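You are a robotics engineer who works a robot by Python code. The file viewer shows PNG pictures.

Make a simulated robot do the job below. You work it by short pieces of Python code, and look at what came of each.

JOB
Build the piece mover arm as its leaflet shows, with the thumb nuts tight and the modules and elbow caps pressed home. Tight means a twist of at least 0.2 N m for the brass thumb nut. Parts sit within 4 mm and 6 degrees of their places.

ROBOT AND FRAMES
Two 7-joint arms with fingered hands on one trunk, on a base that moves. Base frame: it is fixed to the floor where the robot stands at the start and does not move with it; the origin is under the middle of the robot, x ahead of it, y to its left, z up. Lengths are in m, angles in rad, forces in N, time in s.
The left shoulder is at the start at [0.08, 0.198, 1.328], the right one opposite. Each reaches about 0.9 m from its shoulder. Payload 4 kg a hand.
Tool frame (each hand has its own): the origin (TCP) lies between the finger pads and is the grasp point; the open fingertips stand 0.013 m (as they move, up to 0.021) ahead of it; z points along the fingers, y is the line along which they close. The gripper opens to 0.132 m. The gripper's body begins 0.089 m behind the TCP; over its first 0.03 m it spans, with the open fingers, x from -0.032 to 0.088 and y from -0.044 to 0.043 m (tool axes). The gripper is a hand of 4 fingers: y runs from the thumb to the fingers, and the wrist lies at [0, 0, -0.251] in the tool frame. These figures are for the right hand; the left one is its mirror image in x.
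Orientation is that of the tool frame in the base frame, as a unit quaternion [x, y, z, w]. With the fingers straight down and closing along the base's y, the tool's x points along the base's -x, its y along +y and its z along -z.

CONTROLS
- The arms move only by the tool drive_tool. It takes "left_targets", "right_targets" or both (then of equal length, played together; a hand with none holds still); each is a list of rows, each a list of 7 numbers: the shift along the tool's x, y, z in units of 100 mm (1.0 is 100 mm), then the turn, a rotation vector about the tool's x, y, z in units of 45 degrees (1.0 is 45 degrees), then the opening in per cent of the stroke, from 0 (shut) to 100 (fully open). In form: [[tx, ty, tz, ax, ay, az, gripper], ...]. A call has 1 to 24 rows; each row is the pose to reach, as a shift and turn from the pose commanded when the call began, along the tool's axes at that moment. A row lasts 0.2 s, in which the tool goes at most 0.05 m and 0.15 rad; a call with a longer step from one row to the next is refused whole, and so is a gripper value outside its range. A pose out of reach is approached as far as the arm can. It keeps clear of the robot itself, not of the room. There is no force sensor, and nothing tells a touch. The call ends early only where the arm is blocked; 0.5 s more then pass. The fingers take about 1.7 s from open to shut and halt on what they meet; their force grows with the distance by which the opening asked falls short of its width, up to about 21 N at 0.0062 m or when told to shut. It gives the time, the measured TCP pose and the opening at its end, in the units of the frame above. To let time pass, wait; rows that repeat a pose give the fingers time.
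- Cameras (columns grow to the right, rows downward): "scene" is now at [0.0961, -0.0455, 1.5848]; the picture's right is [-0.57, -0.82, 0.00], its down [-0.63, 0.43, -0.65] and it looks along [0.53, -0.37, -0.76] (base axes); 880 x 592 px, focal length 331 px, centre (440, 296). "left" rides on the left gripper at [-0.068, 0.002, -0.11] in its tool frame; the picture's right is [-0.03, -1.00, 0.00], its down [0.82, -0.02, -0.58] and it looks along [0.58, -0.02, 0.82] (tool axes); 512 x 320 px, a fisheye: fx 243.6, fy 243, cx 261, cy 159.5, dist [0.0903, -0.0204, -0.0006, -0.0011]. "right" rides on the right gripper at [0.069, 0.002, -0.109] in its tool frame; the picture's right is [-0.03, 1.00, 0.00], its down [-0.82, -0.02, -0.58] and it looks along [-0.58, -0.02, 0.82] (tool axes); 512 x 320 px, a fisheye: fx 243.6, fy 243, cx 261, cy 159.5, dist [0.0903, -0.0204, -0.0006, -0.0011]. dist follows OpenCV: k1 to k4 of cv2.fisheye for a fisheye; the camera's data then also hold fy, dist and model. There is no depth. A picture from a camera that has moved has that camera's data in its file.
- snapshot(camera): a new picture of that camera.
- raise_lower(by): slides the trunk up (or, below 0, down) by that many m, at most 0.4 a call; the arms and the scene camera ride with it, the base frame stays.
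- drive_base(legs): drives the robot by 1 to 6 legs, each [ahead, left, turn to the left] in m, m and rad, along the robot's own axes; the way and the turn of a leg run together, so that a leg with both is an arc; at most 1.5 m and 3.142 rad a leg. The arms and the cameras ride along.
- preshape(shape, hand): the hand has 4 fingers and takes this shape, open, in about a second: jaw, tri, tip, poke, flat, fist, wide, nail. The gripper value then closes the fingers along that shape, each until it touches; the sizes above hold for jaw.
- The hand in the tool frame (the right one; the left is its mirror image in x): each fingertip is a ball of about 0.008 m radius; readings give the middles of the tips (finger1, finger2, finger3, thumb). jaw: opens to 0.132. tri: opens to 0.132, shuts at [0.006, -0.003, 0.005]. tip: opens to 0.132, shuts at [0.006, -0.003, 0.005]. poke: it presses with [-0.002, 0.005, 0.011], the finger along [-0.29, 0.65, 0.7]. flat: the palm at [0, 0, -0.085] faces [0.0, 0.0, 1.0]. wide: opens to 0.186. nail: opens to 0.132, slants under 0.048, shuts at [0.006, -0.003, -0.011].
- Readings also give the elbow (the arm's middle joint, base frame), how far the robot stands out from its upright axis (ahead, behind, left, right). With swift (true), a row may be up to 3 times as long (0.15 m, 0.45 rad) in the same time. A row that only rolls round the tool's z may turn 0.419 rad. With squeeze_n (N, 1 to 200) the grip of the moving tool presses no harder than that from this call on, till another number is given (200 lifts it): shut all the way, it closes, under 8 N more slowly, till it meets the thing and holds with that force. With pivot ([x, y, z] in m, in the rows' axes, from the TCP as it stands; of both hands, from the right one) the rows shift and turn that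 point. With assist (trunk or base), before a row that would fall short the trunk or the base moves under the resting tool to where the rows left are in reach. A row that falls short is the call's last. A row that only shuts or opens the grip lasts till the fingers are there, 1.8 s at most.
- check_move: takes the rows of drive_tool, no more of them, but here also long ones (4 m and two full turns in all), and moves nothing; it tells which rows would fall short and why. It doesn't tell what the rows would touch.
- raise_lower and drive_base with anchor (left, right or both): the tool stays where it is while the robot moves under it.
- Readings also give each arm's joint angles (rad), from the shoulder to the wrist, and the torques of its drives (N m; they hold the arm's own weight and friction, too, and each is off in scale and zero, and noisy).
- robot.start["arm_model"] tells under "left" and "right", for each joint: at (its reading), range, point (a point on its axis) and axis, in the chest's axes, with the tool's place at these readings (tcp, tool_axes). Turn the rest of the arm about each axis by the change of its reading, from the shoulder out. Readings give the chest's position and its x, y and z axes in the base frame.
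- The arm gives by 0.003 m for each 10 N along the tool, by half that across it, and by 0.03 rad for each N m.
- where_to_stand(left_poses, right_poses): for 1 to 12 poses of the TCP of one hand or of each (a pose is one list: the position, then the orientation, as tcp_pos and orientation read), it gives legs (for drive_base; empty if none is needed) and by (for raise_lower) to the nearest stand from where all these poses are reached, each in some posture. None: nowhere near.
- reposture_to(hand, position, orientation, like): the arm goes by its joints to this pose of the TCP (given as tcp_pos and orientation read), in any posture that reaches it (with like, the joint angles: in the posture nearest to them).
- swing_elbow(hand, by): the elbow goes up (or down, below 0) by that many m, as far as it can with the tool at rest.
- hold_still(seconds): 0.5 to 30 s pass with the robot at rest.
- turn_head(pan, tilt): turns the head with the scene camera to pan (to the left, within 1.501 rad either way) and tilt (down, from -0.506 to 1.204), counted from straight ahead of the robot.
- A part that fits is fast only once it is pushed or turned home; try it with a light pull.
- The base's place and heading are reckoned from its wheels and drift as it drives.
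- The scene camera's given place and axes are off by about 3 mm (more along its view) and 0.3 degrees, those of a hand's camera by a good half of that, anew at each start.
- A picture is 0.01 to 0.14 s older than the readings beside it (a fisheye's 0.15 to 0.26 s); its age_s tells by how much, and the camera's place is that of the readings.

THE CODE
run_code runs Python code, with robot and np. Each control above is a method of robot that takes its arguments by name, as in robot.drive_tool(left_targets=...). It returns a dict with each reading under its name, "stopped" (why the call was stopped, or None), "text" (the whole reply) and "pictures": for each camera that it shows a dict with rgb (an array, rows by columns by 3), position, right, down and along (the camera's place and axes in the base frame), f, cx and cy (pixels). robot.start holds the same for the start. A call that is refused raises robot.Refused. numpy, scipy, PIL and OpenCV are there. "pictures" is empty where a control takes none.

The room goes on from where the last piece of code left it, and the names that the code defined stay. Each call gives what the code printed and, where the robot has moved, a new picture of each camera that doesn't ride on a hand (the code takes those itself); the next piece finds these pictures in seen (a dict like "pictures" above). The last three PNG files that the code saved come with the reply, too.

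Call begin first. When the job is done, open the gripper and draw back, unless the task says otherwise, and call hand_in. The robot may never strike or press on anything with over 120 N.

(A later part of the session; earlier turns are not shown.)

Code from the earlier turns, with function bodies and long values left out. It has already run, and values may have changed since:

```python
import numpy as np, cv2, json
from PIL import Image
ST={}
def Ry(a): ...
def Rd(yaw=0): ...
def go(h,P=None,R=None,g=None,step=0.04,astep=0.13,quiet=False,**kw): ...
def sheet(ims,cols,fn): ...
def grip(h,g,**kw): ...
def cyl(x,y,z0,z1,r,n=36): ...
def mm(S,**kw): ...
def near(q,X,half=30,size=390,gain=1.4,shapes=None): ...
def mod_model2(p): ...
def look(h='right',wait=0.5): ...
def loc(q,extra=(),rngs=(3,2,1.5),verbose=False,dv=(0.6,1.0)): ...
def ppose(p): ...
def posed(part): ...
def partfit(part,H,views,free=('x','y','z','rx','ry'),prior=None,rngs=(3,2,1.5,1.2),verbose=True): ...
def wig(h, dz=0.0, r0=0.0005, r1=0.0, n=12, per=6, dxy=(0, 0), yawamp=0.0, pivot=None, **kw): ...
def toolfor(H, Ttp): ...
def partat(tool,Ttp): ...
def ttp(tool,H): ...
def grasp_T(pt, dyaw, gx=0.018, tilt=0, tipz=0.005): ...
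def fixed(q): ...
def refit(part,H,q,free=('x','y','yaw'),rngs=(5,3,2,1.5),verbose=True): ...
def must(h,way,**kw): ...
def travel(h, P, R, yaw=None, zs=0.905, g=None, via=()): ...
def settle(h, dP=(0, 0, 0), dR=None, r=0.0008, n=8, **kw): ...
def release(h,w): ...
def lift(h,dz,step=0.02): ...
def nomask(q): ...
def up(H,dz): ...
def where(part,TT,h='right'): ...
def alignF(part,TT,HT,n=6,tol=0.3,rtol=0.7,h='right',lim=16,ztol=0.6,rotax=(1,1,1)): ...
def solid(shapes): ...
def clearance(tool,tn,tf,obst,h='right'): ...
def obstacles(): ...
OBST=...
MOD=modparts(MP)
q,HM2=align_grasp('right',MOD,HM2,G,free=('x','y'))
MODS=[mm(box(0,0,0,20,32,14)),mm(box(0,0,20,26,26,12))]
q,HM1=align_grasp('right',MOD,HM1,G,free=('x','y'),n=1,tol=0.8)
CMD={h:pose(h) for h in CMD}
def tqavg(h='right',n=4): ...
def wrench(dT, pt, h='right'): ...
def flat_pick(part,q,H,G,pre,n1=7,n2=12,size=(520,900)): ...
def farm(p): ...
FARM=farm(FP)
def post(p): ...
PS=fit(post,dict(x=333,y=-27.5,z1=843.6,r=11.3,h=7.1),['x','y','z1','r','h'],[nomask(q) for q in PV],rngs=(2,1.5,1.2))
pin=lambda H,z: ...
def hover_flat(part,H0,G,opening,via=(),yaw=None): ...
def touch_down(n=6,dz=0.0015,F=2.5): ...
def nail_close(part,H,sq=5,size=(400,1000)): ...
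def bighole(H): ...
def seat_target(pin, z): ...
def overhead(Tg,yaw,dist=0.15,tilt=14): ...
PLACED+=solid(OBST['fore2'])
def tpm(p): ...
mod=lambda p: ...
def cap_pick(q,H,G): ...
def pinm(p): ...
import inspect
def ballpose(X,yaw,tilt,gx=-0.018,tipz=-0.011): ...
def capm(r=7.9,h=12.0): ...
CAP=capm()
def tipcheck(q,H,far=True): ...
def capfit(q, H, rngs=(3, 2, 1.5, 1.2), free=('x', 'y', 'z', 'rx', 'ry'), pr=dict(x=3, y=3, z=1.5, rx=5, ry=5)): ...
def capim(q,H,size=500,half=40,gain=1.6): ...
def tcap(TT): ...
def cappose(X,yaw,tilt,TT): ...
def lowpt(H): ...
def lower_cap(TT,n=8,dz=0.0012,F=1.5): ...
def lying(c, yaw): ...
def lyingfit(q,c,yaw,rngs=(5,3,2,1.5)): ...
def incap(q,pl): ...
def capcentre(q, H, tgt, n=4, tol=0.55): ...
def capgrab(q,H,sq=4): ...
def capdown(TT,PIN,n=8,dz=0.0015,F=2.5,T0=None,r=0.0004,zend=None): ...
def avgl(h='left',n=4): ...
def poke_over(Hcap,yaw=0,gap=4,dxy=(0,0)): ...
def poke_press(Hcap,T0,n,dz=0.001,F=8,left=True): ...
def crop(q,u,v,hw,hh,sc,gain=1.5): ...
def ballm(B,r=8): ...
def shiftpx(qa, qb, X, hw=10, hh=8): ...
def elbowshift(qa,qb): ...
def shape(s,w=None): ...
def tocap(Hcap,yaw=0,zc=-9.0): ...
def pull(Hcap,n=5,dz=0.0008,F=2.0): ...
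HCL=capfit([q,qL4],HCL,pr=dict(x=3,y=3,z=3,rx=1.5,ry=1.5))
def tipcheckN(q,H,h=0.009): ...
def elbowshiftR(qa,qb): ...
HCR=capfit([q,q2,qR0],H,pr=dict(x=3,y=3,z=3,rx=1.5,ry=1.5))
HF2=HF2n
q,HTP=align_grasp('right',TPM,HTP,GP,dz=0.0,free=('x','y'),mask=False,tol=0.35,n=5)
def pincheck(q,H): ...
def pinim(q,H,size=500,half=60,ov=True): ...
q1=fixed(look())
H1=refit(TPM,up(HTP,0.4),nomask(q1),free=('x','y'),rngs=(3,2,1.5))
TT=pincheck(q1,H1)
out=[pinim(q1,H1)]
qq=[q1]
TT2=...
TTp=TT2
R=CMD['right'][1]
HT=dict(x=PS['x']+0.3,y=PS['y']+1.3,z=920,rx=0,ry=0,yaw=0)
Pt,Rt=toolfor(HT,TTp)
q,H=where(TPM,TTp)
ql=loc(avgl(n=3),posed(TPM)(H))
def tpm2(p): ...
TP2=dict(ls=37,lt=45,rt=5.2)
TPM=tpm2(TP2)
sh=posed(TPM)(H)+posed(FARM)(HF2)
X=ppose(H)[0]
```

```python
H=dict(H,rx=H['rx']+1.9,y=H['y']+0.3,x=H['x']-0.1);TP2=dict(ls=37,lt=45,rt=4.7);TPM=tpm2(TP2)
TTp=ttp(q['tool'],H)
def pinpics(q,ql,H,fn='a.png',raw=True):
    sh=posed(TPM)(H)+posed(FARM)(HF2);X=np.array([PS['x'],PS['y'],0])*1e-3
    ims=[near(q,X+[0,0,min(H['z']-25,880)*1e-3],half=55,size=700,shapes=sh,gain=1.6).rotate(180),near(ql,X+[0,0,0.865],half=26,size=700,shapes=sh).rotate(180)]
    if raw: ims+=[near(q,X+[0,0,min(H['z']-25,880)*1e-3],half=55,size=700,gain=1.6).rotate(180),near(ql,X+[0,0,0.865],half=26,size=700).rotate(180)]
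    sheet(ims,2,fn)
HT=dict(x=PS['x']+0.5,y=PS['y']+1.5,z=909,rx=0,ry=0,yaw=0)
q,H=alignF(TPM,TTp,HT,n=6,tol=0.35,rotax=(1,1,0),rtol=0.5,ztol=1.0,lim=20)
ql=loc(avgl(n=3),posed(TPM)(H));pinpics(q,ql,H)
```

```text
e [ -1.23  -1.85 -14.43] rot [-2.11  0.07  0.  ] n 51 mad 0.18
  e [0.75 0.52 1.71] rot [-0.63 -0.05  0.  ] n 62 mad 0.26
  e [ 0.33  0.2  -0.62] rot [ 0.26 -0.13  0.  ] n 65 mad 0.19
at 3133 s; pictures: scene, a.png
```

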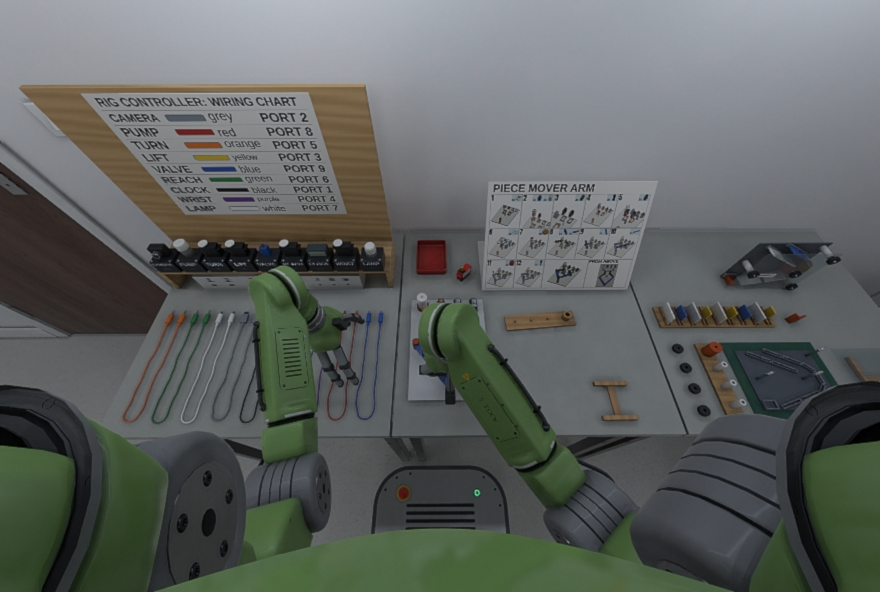

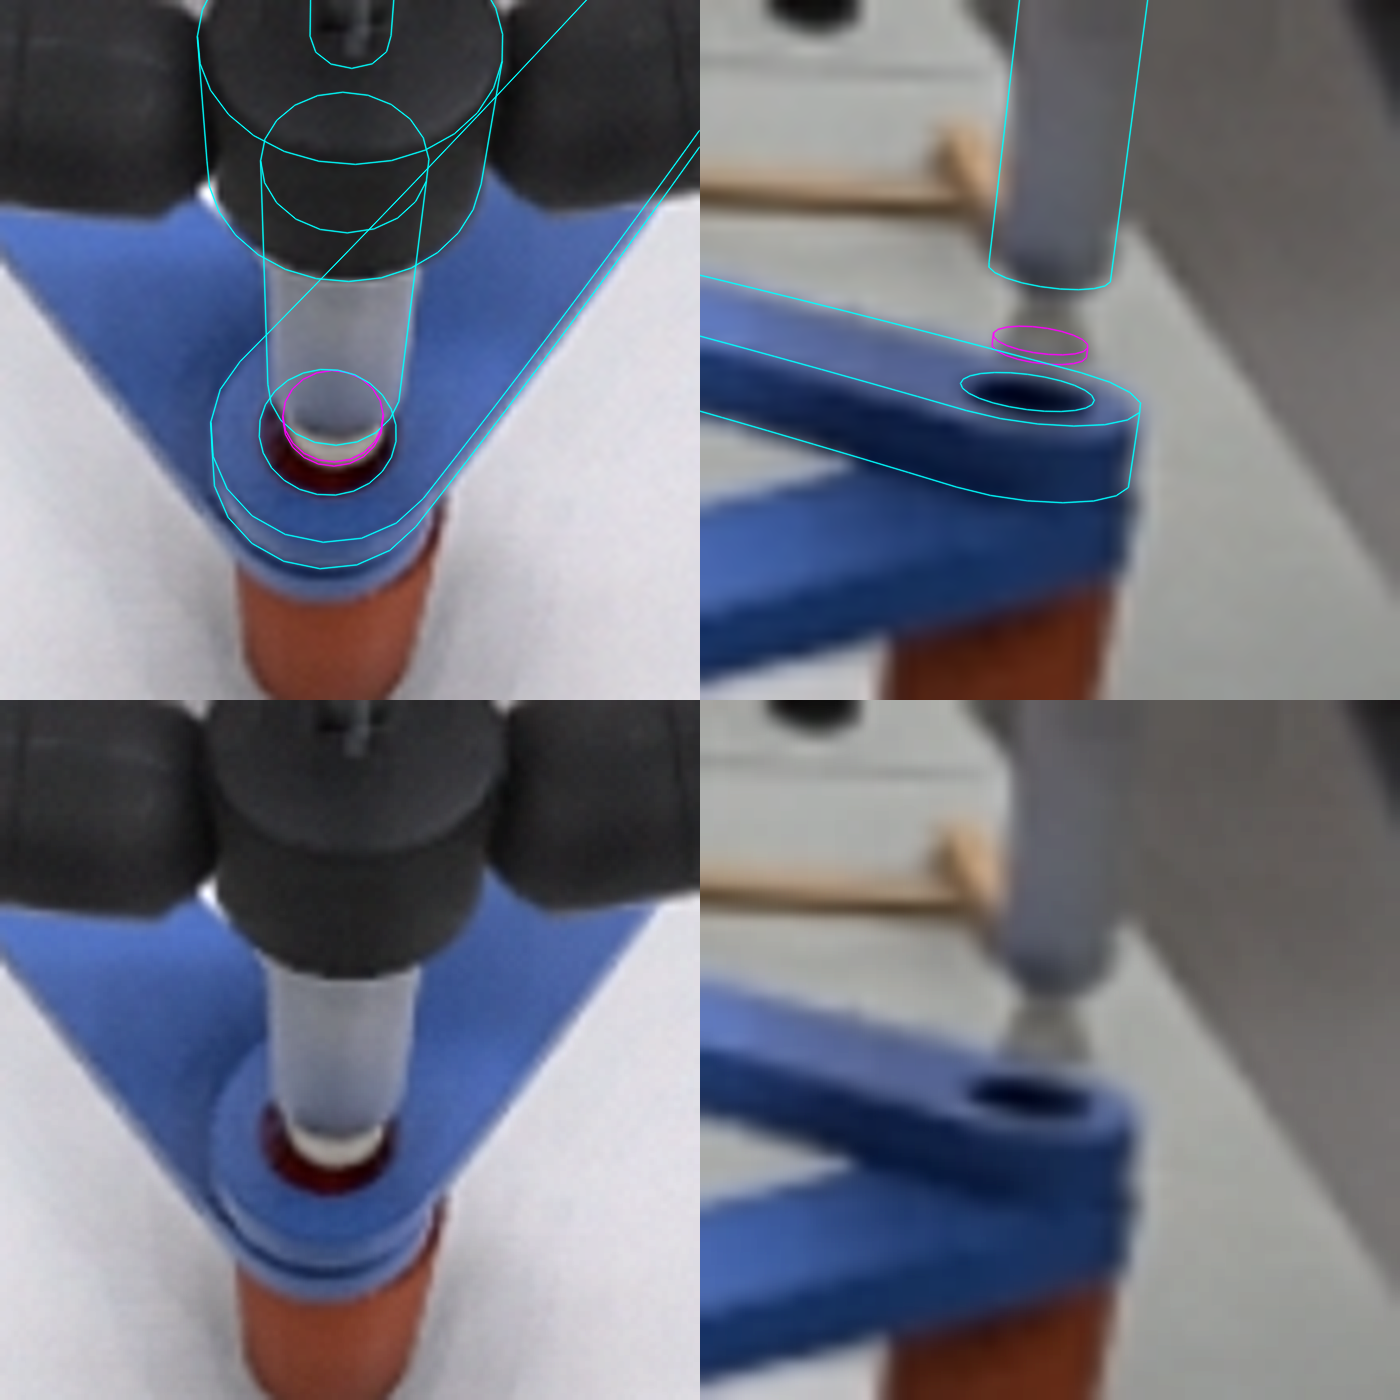

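```python
def pindown(n,dz,dxy=(0,0),F=1.8,T0=None,r=0.0004,zend=861.5):
    if T0 is None: T0=tqavg('right',3)
    for k in range(n):
        wig('right',dz=-dz,r0=r,r1=0.0001,n=6,per=5,dxy=dxy)
        q,H=where(TPM,TTp);w=wrench(tqavg('right',1)-T0,np.zeros(3))[:3]
        H2=partfit(TPM,H,[nomask(q)],free=('x','y','z'),prior=dict(x=0.3,z=2),verbose=False)
        print('pin',np.round([H['x']-PS['x'],H['y']-PS['y'],H['z'],H['rx'],H['ry']],1),'lag',np.round((q['tool'][0]-CMD['right'][0])*1000,1),'F',np.round(w,1),'slip',np.round([H2[a]-H[a] for a in 'xyz'],1))
        if w[2]<-F or H2['z']-H['z']>1.2 or H['z']<zend: break
    return q,H,T0
q,H,T0=pindown(7,0.003)
ql=loc(avgl(n=2),posed(TPM)(H));pinpics(q,ql,H,raw=False)
```

```text
pin [  0.3   1.6 907.6  -0.3   0.1] lag [0.8 1.4 2.6] F [0.1 0.2 0.1] slip [ 0.1 -0.2 -0.1]
pin [  0.6   2.  904.3  -0.2   0.1] lag [1.1 1.7 2.3] F [-0.1  0.1  0.2] slip [ 0.1 -0.2 -0.1]
pin [  0.4   2.  900.9  -0.3   0.1] lag [0.8 1.8 1.9] F [ 0.1 -0.1 -0.1] slip [ 0.1 -0.3 -0.1]
pin [  0.1   1.2 897.8  -0.3   0.2] lag [0.6 1.  1.8] F [ 0.1  0.2 -0.4] slip [ 0.1 -0.3 -0.1]
pin [  0.    2.5 895.4  -0.2   0.1] lag [0.5 2.3 2.4] F [ 0.1  0.3 -0.2] slip [ 0.   0.2 -0.1]
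pin [  1.3   1.3 891.9  -0.2   0.1] lag [1.7 1.2 1.9] F [0.1 0.1 0.2] slip [0.  0.1 0.1]
pin [  1.3   2.  888.7  -0.2   0.1] lag [1.7 1.8 1.8] F [ 0.3  0.2 -0.2] slip [0. 0. 0.]
at 3153 s; pictures: scene, a.png
```

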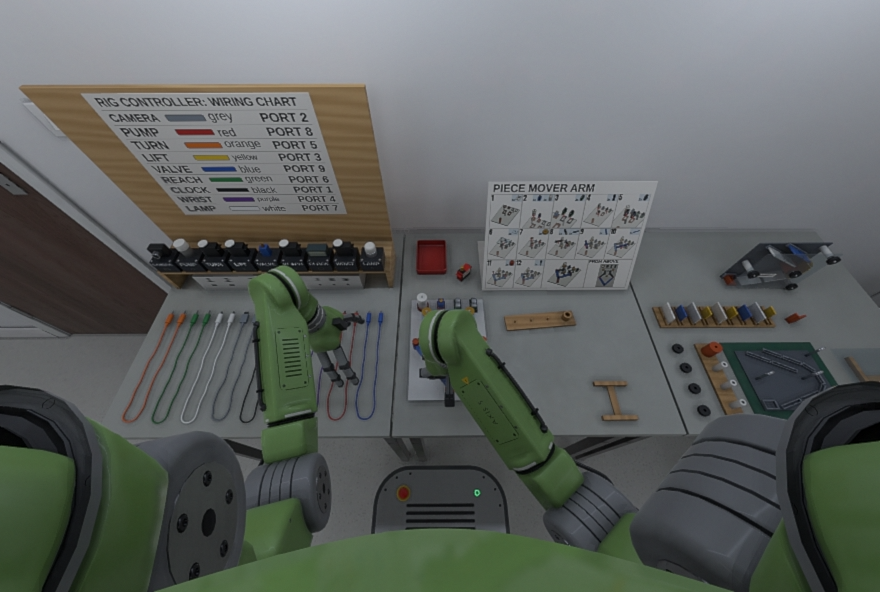

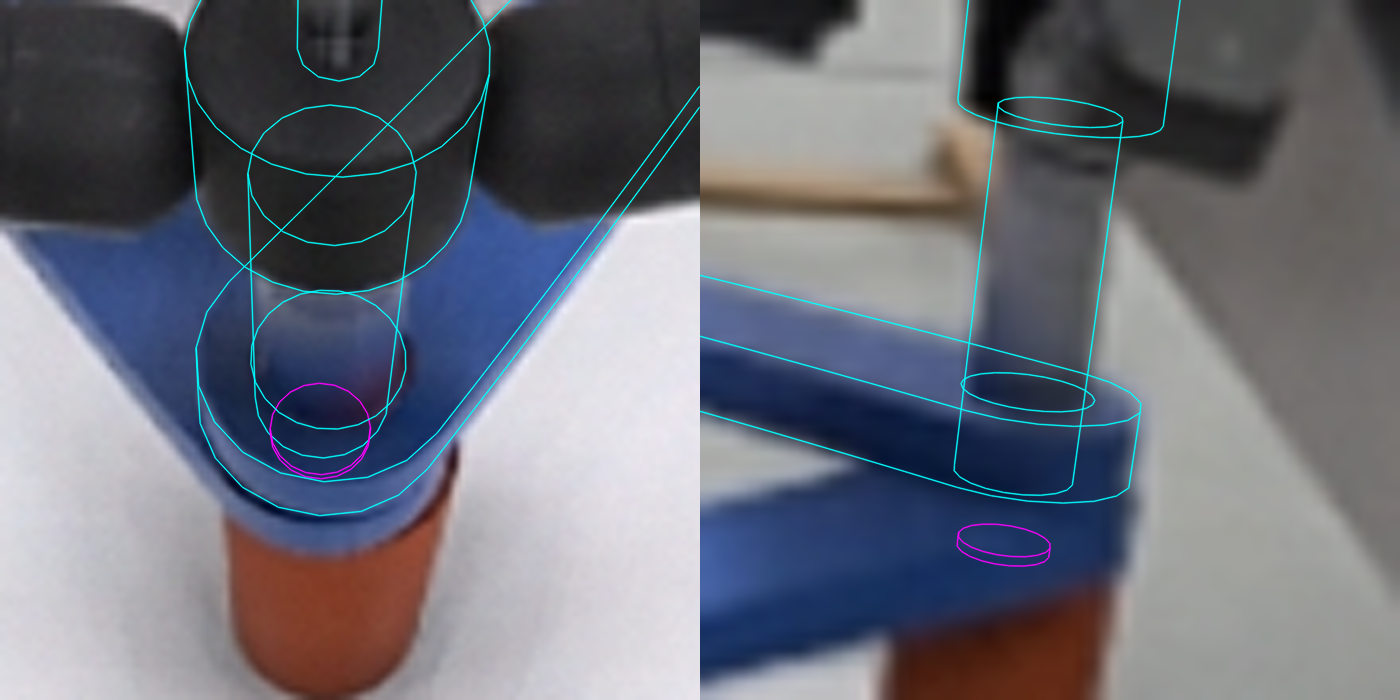

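```python
settle('right',[-0.0006,-0.0012,0],r=0.0004)
q,H,T0=pindown(4,0.0025,T0=T0,dxy=(0,-0.0001))
ql=loc(avgl(n=2),posed(TPM)(H));pinpics(q,ql,H,raw=False)
```

```text
pin [  0.2   0.  886.2  -0.3   0.1] lag [1.2 1.1 1.8] F [ 0.3  0.2 -0.7] slip [ 0.  -0.7 -0.1]
pin [  0.    0.5 883.9  -0.3   0.1] lag [1.  1.7 1.9] F [-0.1 -0.2 -0. ] slip [ 0.  -0.4  0.1]
pin [  0.1  -0.2 881.2  -0.1   0.1] lag [1.2 1.1 1.8] F [-0.2 -0.5  0.2] slip [ 0.  -0.3 -0. ]
pin [  0.3   0.6 878.8  -0.3   0.1] lag [1.4 2.  1.9] F [ 0.2  0.  -0.4] slip [ 0.  -0.4  0.1]
at 3167 s; pictures: scene, a.png
```

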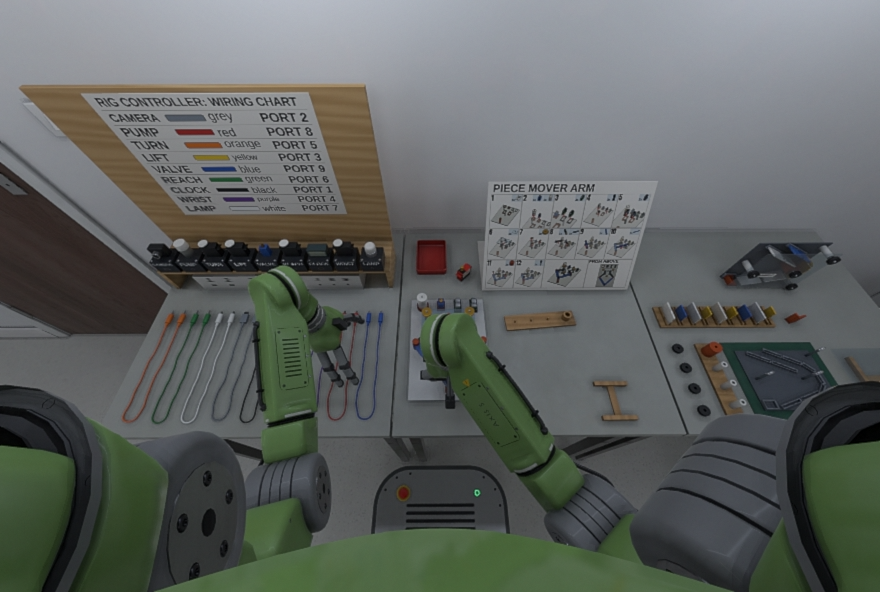

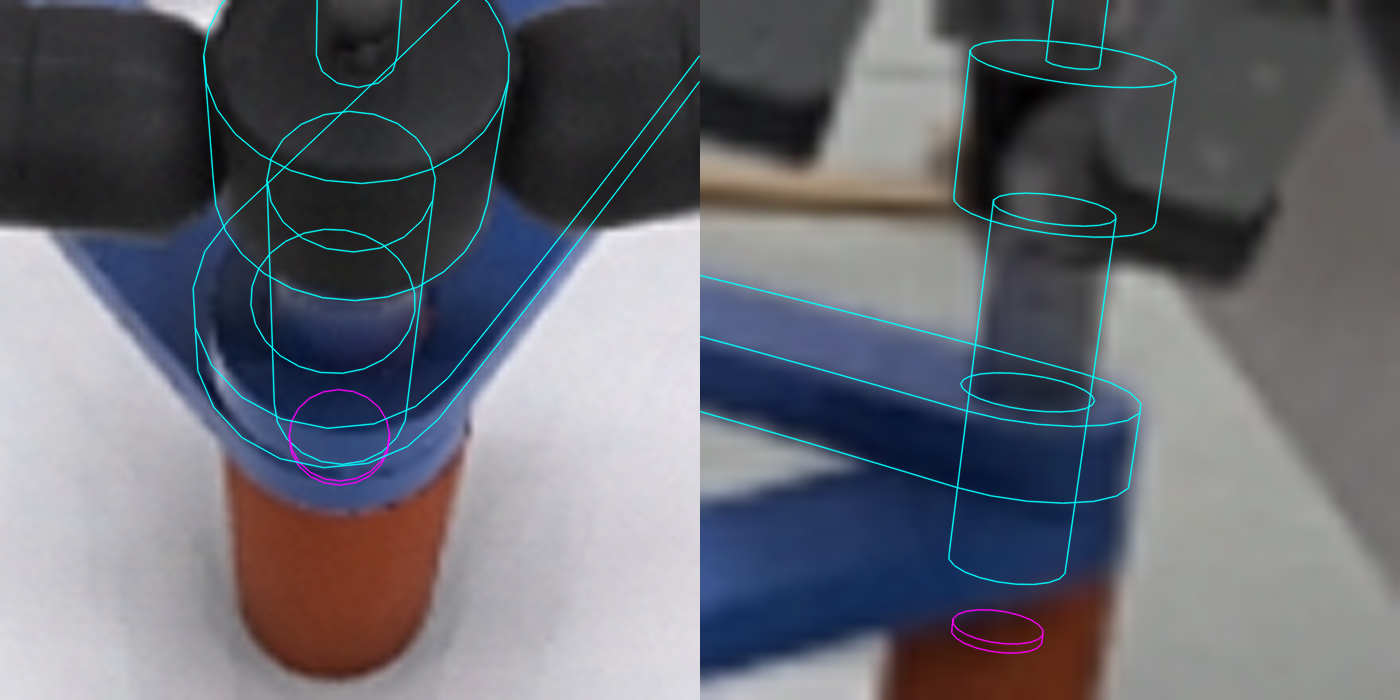

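```python
q,H,T0=pindown(6,0.0027,T0=T0,zend=863.5,r=0.0003)
if H['z']<864: q,H,T0=pindown(5,0.001,T0=T0,zend=859.0,r=0.0002,F=1.5)
ql=loc(avgl(n=2),posed(TPM)(H));pinpics(q,ql,H,raw=False)
```

```text
pin [  0.6  -0.  876.1  -0.2   0.2] lag [1.7 1.4 1.8] F [-0.3 -0.1  0.8] slip [ 0.  -0.4  0.1]
pin [  0.5   0.3 873.5  -0.3   0.2] lag [1.6 1.7 1.9] F [ 0.2  0.  -0. ] slip [ 0.  -0.4  0.2]
pin [ -0.5  -0.3 870.9  -0.2   0.1] lag [0.5 1.1 2. ] F [-0.2 -0.1 -0.2] slip [ 0.  -0.4  0.4]
pin [  0.5   0.4 868.3  -0.3   0.1] lag [1.6 1.8 2.1] F [ 0.2  0.2 -0.4] slip [ 0.  -0.5  0.3]
pin [  0.3   0.8 865.4  -0.3   0.1] lag [1.4 2.2 1.9] F [ 0.1 -0.1  0.1] slip [0.  0.1 0.3]
pin [  0.1   0.7 862.4  -0.2   0.1] lag [1.1 2.1 1.7] F [-0.3 -0.2 -0.1] slip [ 0.  -0.6  0.2]
pin [  0.2   0.1 861.7  -0.3   0.1] lag [1.2 1.5 2. ] F [ 0.4  0.3 -1. ] slip [ 0.  -0.4  0.1]
pin [  1.1   0.8 860.8  -0.2   0.1] lag [2.1 2.2 2. ] F [ 0.5  0.3 -1.5] slip [ 0.  -0.1 -0. ]
at 3192 s; pictures: scene, a.png
```

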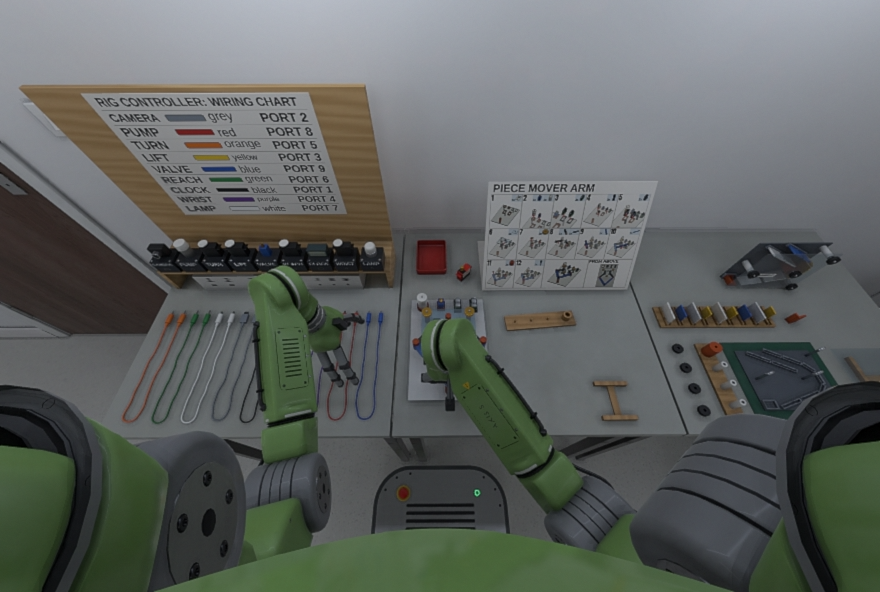

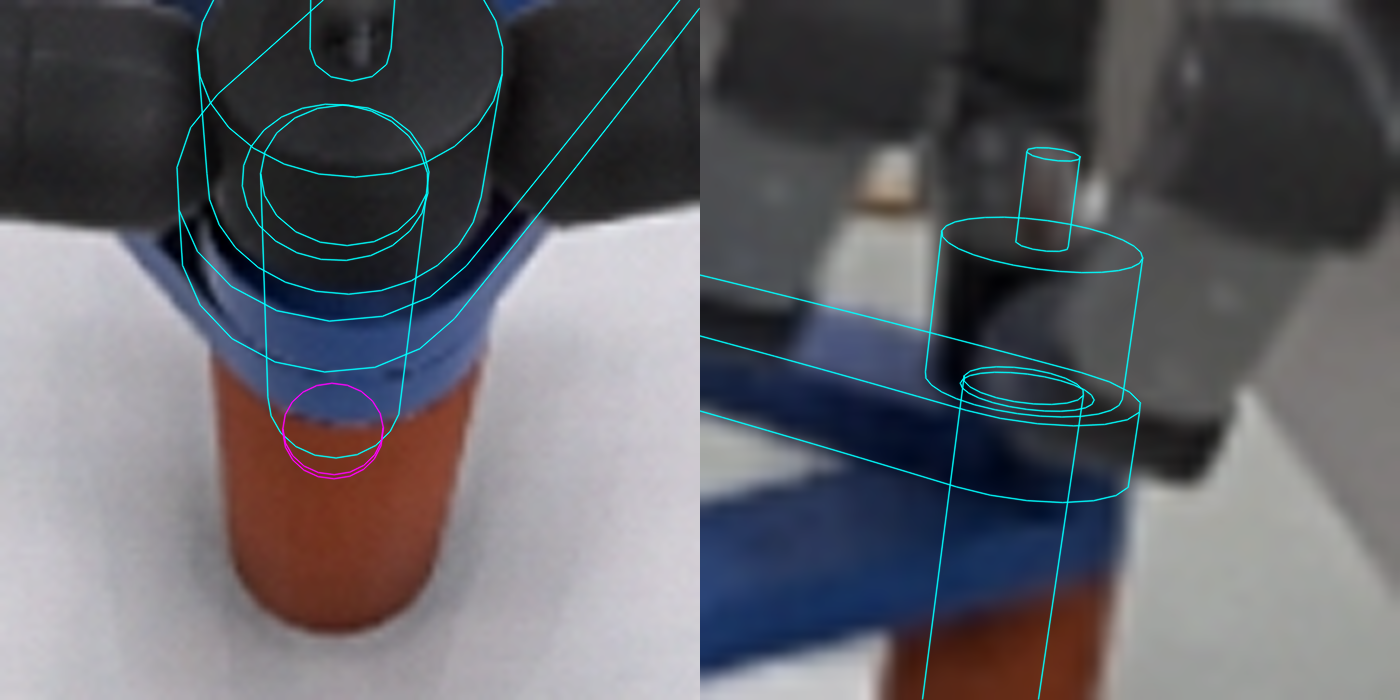

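```python
go('right',CMD['right'][0]+[-0.0003,0,0.0008],quiet=True)
release('right',38);lift('right',0.03,step=0.006);q1=loc(look(),posed(TPM)(H))
must('right',[(CMD['right'][0]+[0,0,0.03],Rd(0)@Ry(-10),None)],step=0.015)
q2=loc(look(),posed(TPM)(H));ql=loc(avgl(n=3),posed(TPM)(H))
HP=partfit(TPM,dict(H,x=PS['x'],y=PS['y']),[nomask(q1),nomask(q2),nomask(ql)],free=('x','y','z','rx','ry'),prior=dict(z=2));print(HP)
sh=posed(TPM)(HP)[:1]+posed(TPM)(HP)[3:]
X=np.array([PS['x'],PS['y'],860])*1e-3
sheet([near(q1,X,half=50,size=700,shapes=sh,gain=1.6).rotate(180),near(ql,X,half=26,size=700,shapes=sh).rotate(180),near(q1,X,half=50,size=700,gain=1.6).rotate(180),near(ql,X,half=26,size=700,gain=1.7).rotate(180)],2,'a.png')
```

```text
n [23, 23, 35] mad 0.30 x=332.84(0.29) y=-27.70(0.28) z=860.21(0.28) rx=-0.24(1.30) ry=0.05(1.37)
{'x': np.float64(332.8434556598981), 'y': np.float64(-27.700449998168775), 'z': np.float64(860.207188886832), 'rx': np.float64(-0.2447055511809384), 'ry': np.float64(0.05024790812369846), 'yaw': np.float64(0.02826688607303881)}
at 3198 s; pictures: scene, a.png
```

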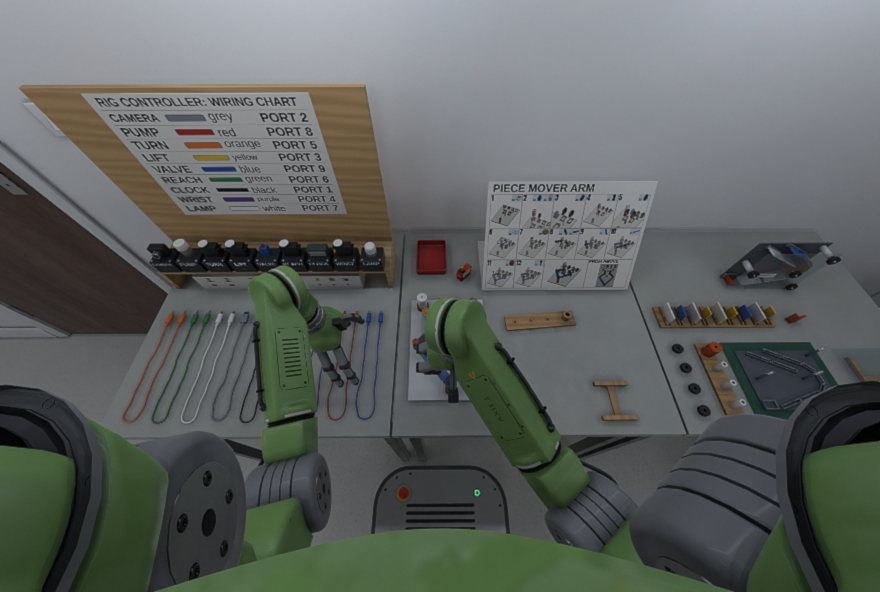

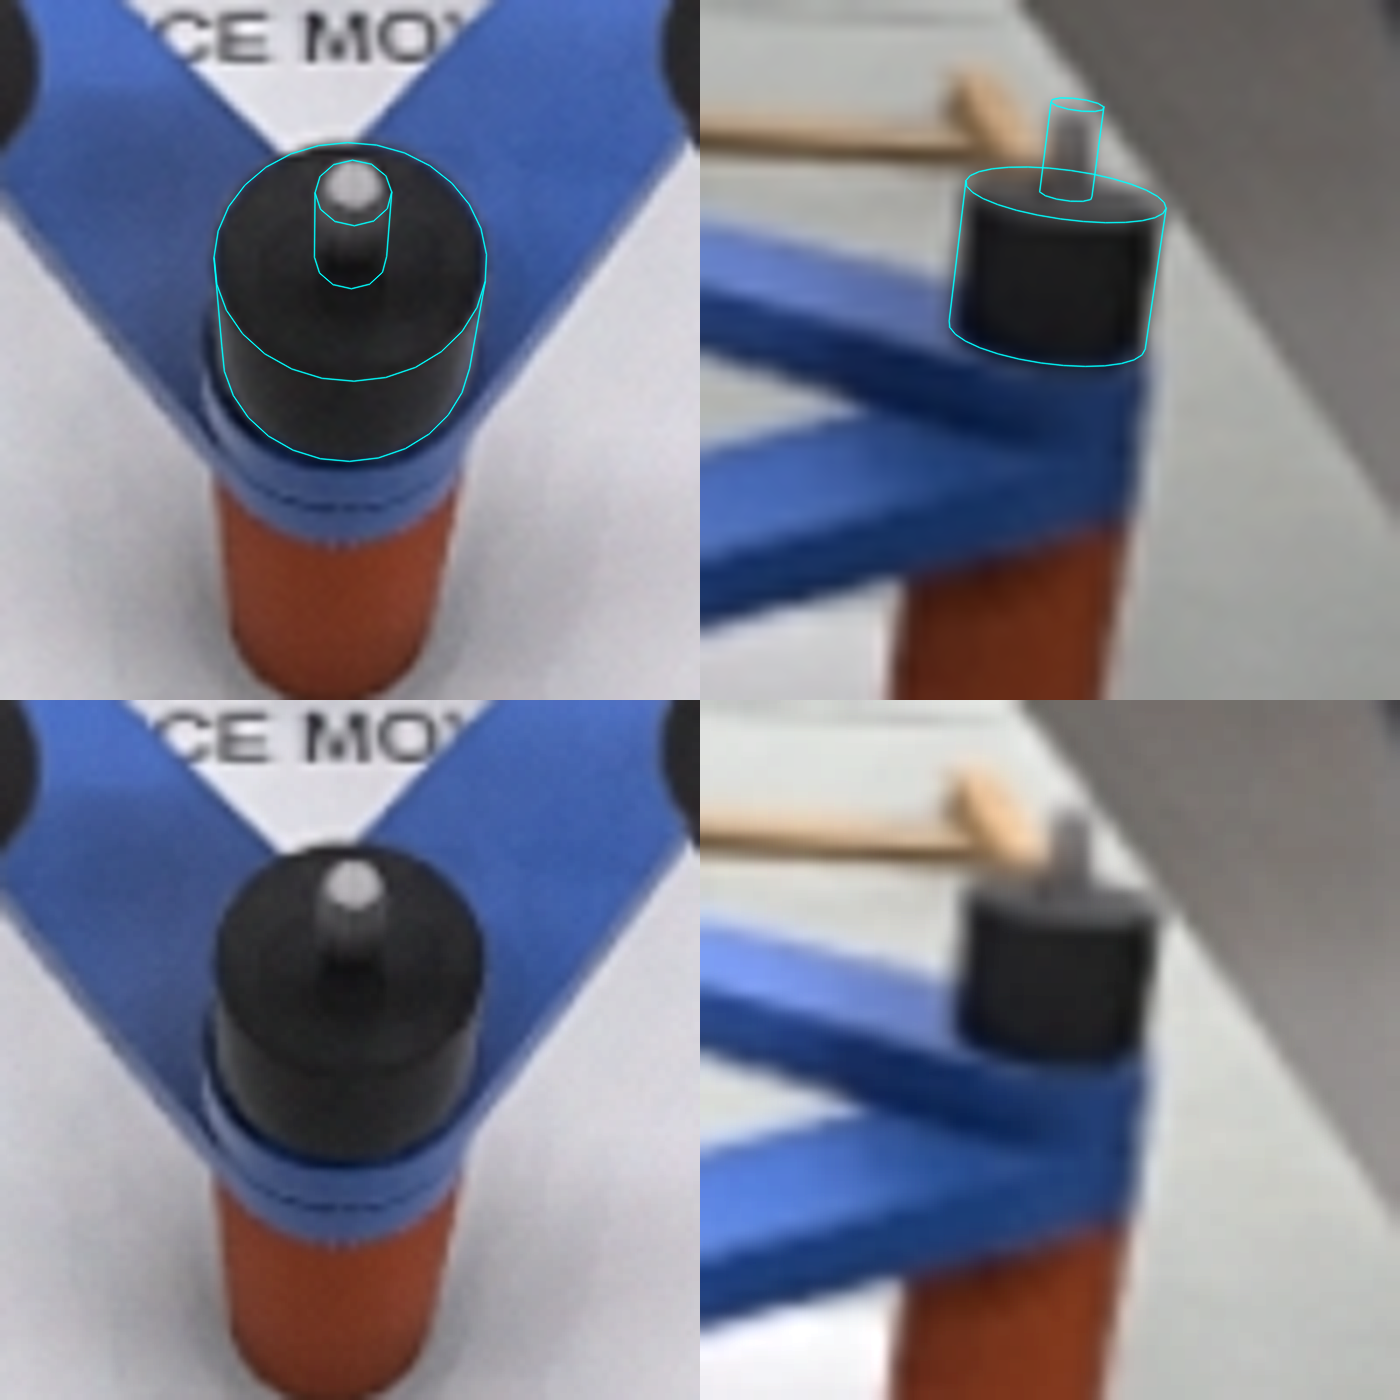

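```python
must('right',[(np.array([0.37,-0.03,0.95]),Rd(0),None)],step=0.02)
shape('jaw')
for k in ('mod1','mod2','deck','valve','pump','nutR','spR','burnt','tray'):
    o=OBST[k];o=o if isinstance(o,list) else [o];print(k,[(np.round(s['V'].min(0)*1000,1).tolist(),np.round(s['V'].max(0)*1000,1).tolist()) for s in o])
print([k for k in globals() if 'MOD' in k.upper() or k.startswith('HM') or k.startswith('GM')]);print(list(PLACED.keys()) if isinstance(PLACED,dict) else len(PLACED))
Tg=np.array([0.55,-0.06,0.81]);P,R=overhead(Tg,0,dist=0.22,tilt=10);print(P)
travel('right',P,R,yaw=0,zs=0.95)
q=loc(look());print(q['n'],q['mad'],q['d'])
Image.fromarray(np.clip(q['rgb']*1.3,0,255).astype(np.uint8)).resize((1536,960),Image.BICUBIC).rotate(180).save('b.png')
```

```text
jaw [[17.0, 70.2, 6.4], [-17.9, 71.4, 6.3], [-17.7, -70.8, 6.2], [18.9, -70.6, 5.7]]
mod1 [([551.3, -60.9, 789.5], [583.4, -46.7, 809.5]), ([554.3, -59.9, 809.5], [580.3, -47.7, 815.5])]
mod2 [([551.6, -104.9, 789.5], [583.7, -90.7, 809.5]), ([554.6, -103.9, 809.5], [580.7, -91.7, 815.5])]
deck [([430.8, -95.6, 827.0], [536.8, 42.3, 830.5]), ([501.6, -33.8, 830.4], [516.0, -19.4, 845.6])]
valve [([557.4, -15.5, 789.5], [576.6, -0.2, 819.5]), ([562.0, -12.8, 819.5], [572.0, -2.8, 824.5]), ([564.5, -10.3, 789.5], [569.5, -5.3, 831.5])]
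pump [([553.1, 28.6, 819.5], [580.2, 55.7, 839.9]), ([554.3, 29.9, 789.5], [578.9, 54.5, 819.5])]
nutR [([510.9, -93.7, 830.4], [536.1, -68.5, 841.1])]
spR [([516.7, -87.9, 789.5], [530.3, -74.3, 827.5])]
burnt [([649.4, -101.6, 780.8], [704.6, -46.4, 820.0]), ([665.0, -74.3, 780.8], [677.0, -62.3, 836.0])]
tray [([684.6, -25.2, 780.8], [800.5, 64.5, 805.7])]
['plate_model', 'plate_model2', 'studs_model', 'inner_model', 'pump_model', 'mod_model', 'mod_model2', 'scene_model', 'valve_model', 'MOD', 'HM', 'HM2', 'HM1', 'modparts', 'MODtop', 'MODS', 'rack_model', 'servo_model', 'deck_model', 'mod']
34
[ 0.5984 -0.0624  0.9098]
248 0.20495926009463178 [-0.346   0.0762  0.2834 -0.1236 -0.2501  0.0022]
at 3204 s; pictures: scene, b.png
```

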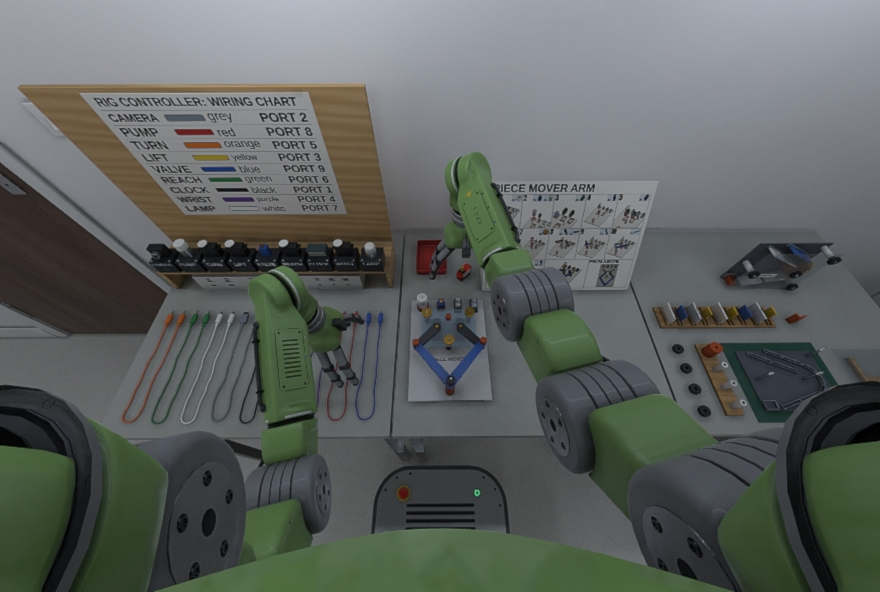

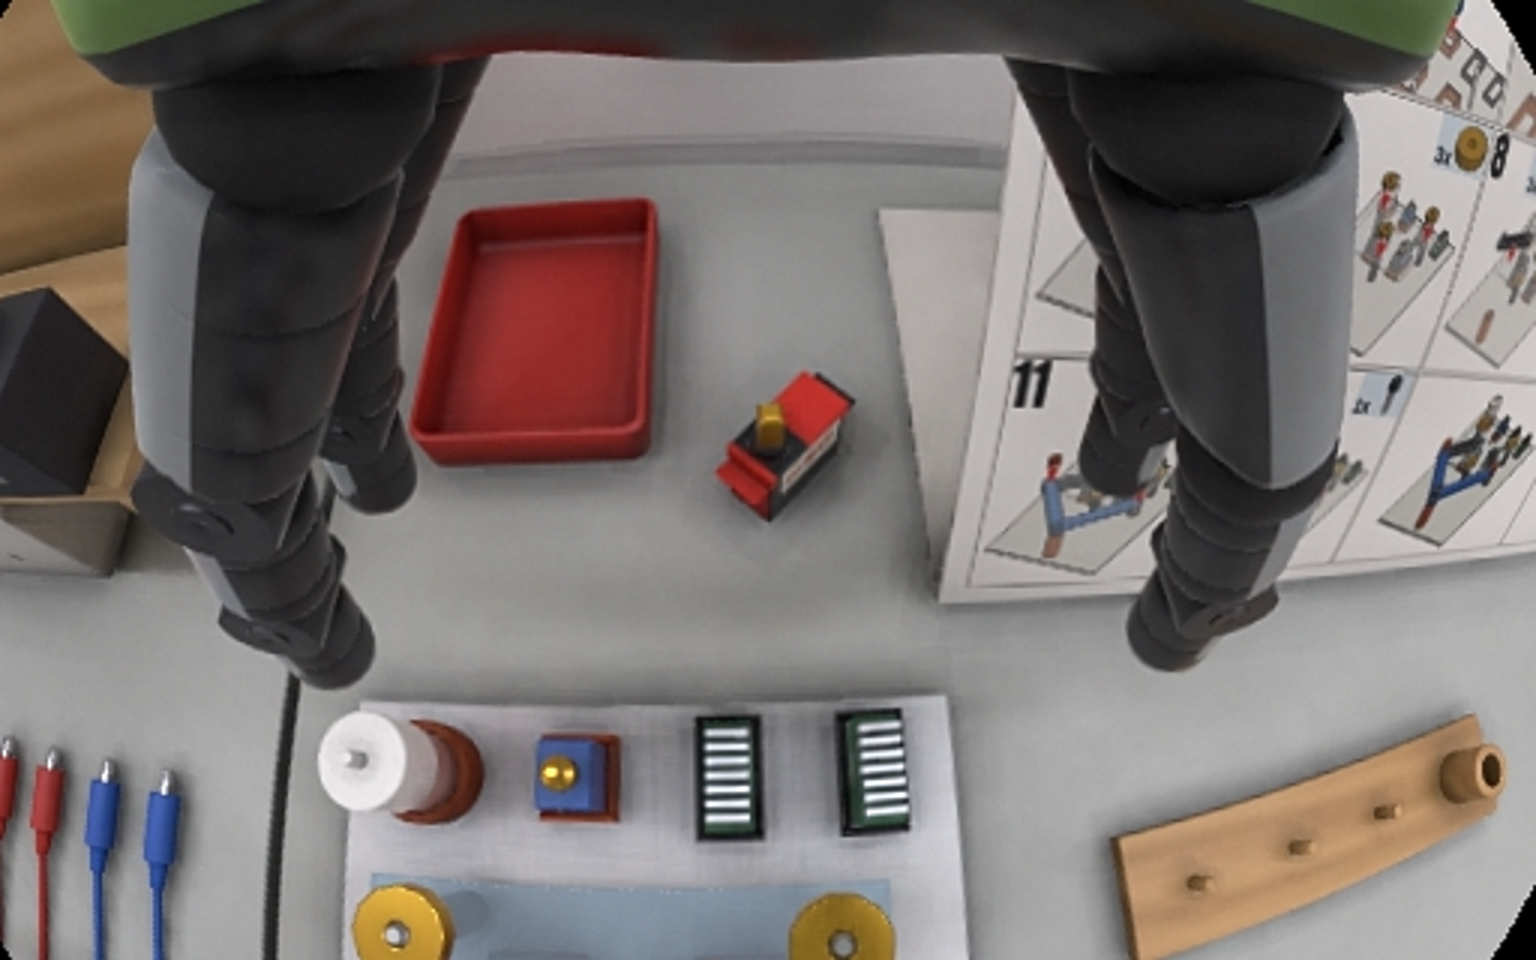

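```python
print(HM1,HM2,[ (np.round(s['V'].min(0)*1000,1).tolist(),np.round(s['V'].max(0)*1000,1).tolist(),s.get('feat')) for s in MOD])
OA=obstacles()
for k in ('cap1','cap2','toolpin'): OA.pop(k,None)
OA['capR']=[solid(s) if callable(globals().get('solid')) and False else s for s in posed(CAP)(HCR)];OA['capL']=posed(CAP)(HCL)
res={}
for nm,sock in (('mod1','msock1'),('mod2','msock2')):
    V=OBST[nm][1]['V'];c=(V.min(0)+V.max(0))/2;O={k:v for k,v in OA.items() if k!=nm};L=[]
    for zg in (0.8065,0.8125):
      for gx in (0.018,):
        for tl in (0,-10,10):
            for dx in (-0.006,0,0.008):
                for yw in (0,):
                    Hh=dict(x=(c[0]+dx)*1000,y=c[1]*1000,z=zg*1000,rx=0,ry=0,yaw=0);T_=toolfor(Hh,grasp_T([0,0,0],yw,gx,tl))
                    w=17.5 if zg>0.81 else 18.3
                    cl=clearance(T_,w,w,O);L.append((min(cl.values()),zg,tl,dx,cl))
    L.sort(key=lambda a:-a[0]);print(nm,c);[print('  ',l) for l in L[:4]];[print('  low',l) for l in [l for l in L if l[1]<0.81][:2]]
```

```text
{'x': np.float64(278.8105641477828), 'y': np.float64(-30.048695735470734), 'z': 780.8, 'rx': 0, 'ry': 0, 'yaw': 268.2} {'x': np.float64(639.2988935940581), 'y': np.float64(3.447110326373187), 'z': 780.8, 'rx': 0, 'ry': 0, 'yaw': np.float64(99.25359361301277)} [([-15.8, -6.8, 0.0], [15.8, 6.8, 20.0], 'green+'), ([-13.0, -5.8, 25.5], [-11.0, 5.8, 26.1], 'light'), ([-9.0, -5.8, 25.5], [-7.0, 5.8, 26.1], 'light'), ([-5.0, -5.8, 25.5], [-3.0, 5.8, 26.1], 'light'), ([-1.0, -5.8, 25.5], [1.0, 5.8, 26.1], 'light'), ([3.0, -5.8, 25.5], [5.0, 5.8, 26.1], 'light'), ([7.0, -5.8, 25.5], [9.0, 5.8, 26.1], 'light'), ([11.0, -5.8, 25.5], [13.0, 5.8, 26.1], 'light')]
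mod1 [ 0.5673 -0.0538  0.8125]
   (-0.8, 0.8125, 0, 0.008, {'valve': -0.8, 'mod2': 7.6, 'msock1': 8.9, 'vsock': 11.6})
   (-0.9, 0.8125, 0, -0.006, {'valve': -0.9, 'mod2': 7.7, 'msock1': 9.0, 'vsock': 11.5})
   (-0.9, 0.8125, 10, 0.008, {'valve': -0.9, 'mod2': 7.5, 'msock1': 8.9, 'vsock': 11.5})
   (-1.0, 0.8125, -10, 0, {'valve': -1.0, 'mod2': 7.5, 'msock1': 9.0, 'vsock': 11.5})
  low (-4.2, 0.8065, 10, 0.008, {'valve': -4.2, 'mod2': 3.7, 'msock1': 4.3, 'vsock': 6.3})
  low (-4.3, 0.8065, 0, 0, {'valve': -4.3, 'mod2': 3.9, 'msock1': 4.3, 'vsock': 6.3})
mod2 [ 0.5676 -0.0978  0.8125]
   (2.1, 0.8125, 0, -0.006, {'mod1': 2.1, 'msock2': 8.9, 'msock1': 14.0, 'plate': 15.0})
   (2.1, 0.8125, 0, 0, {'mod1': 2.1, 'msock2': 9.0, 'msock1': 14.0, 'plate': 15.0})
   (2.1, 0.8125, 0, 0.008, {'mod1': 2.1, 'msock2': 8.9, 'msock1': 14.1, 'plate': 15.0})
   (2.0, 0.8125, -10, 0.008, {'mod1': 2.0, 'msock2': 8.9, 'msock1': 14.0, 'plate': 15.0})
  low (-3.1, 0.8065, 0, -0.006, {'mod1': -3.1, 'msock2': 4.3, 'msock1': 8.8, 'plate': 9.0})
  low (-3.1, 0.8065, 0, 0, {'mod1': -3.1, 'msock2': 4.3, 'msock1': 8.8, 'plate': 9.0})
at 3204 s; pictures: none, as the robot has not moved
```

```python
for nm in ('mod1','mod2'):
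    V=OBST[nm][1]['V'];c=(V.min(0)+V.max(0))/2;O={k:v for k,v in OA.items() if k!=nm}
    for zg in (807,809,811):
        for rx in (0,6,10,14):
            Hh=dict(x=c[0]*1000,y=c[1]*1000,z=zg,rx=rx,ry=0,yaw=0);T_=toolfor(Hh,grasp_T([0,0,0],0,0.018,0))
            print(nm,zg,rx,clearance(T_,17.5,17.5,O))
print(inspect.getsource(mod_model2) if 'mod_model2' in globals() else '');print(MODS if not isinstance(MODS,list) else len(MODS))
```

```text
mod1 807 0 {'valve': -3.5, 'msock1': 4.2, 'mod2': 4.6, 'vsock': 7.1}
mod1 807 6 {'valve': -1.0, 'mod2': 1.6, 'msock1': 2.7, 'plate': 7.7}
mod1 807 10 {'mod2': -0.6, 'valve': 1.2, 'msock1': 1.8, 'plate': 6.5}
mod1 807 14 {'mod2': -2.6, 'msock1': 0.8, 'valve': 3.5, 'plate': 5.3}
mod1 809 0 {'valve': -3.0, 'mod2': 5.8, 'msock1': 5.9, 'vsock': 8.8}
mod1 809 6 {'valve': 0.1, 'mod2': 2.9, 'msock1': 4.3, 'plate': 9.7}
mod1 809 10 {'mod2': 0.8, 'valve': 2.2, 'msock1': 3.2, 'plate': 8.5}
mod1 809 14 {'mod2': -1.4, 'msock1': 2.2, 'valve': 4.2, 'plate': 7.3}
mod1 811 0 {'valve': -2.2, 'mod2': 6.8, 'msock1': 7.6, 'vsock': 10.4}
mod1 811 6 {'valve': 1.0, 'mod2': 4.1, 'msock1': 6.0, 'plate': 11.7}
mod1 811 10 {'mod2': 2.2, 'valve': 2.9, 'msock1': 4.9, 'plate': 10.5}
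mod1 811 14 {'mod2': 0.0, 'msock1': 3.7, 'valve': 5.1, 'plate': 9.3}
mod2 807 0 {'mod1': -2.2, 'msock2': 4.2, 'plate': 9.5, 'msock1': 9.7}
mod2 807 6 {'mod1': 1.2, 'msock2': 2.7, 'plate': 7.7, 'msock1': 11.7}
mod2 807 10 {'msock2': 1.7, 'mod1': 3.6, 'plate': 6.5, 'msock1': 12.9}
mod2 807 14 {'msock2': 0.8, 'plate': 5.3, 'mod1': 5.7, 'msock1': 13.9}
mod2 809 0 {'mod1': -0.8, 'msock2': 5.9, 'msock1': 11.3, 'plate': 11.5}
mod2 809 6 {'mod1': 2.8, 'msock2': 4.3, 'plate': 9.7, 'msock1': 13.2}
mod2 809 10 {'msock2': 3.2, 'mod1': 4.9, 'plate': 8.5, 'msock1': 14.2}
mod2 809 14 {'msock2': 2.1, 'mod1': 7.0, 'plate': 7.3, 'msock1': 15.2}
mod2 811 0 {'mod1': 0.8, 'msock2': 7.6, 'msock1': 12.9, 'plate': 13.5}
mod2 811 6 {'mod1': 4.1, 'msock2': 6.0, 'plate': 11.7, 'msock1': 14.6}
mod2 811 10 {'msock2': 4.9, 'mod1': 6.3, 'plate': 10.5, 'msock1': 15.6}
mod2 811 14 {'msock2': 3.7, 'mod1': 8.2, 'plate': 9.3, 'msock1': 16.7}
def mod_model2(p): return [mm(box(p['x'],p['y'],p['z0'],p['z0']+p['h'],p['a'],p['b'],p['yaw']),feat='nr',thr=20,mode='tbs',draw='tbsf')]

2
at 3204 s; pictures: none, as the robot has not moved
```

```python
def modgo(nm,zg=808,rx=8,w=19.5):
    V=OBST[nm][1]['V'];c=(V.min(0)+V.max(0))/2
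    Hh=dict(x=c[0]*1000,y=c[1]*1000,z=zg,rx=rx,ry=0,yaw=0);Pt,Rt=toolfor(Hh,grasp_T([0,0,0],0,0.018,0))
    ax=np.array([0,0,1.0])
    must('right',[(np.r_[Pt[:2],0.90],Rt,None)],step=0.02);release('right',w)
    must('right',[(Pt+ax*0.024,Rt,None)],step=0.012)
    for dz in (0.02,0.02,0.009,0.009,0.0,0.0,0.0):
        q=loc(look());e=Pt+ax*dz-q['tool'][0];print(' e',(e*1000).round(1),q['n'],'%.2f'%q['mad'],q['tips'][[0,3],1])
        assert np.abs(e[:2]).max()<0.005 and q['n']>15
        if np.abs(e).max()<0.0006:
            if dz==0: break
            continue
        if abs(e[2])>0.004: go('right',CMD['right'][0]+e*[0.7,0.7,0.9],step=0.003,quiet=True)
        else: settle('right',e*0.75,r=0.0004)
    return loc(look()),c
must('right',[(np.array([0.585,-0.09,0.92]),Rd(0),None)],step=0.02)
q,c=modgo('mod2',807.5,7)
near(q,c-[0,0,0.005],half=75,size=900,gain=1.6).rotate(180).save('a.png')
```

```text
e [-1.7 -2.3 -5.3] 216 0.19 [ 17.  -18.3]
 e [-0.1 -0.6 -0.9] 189 0.20 [ 17.  -18.3]
 e [ -0.1  -0.  -11.1] 194 0.21 [ 17.  -18.3]
 e [-0.1 -0.3 -0.1] 190 0.22 [ 17.  -18.3]
 e [-0.  -0.2 -9.1] 200 0.26 [ 17.  -18.3]
 e [-0.4  0.2 -2.1] 185 0.17 [ 17.  -18.3]
 e [ 0.7 -0.3 -0.8] 158 0.22 [ 17.  -18.3]
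at 3222 s; pictures: scene, a.png
```

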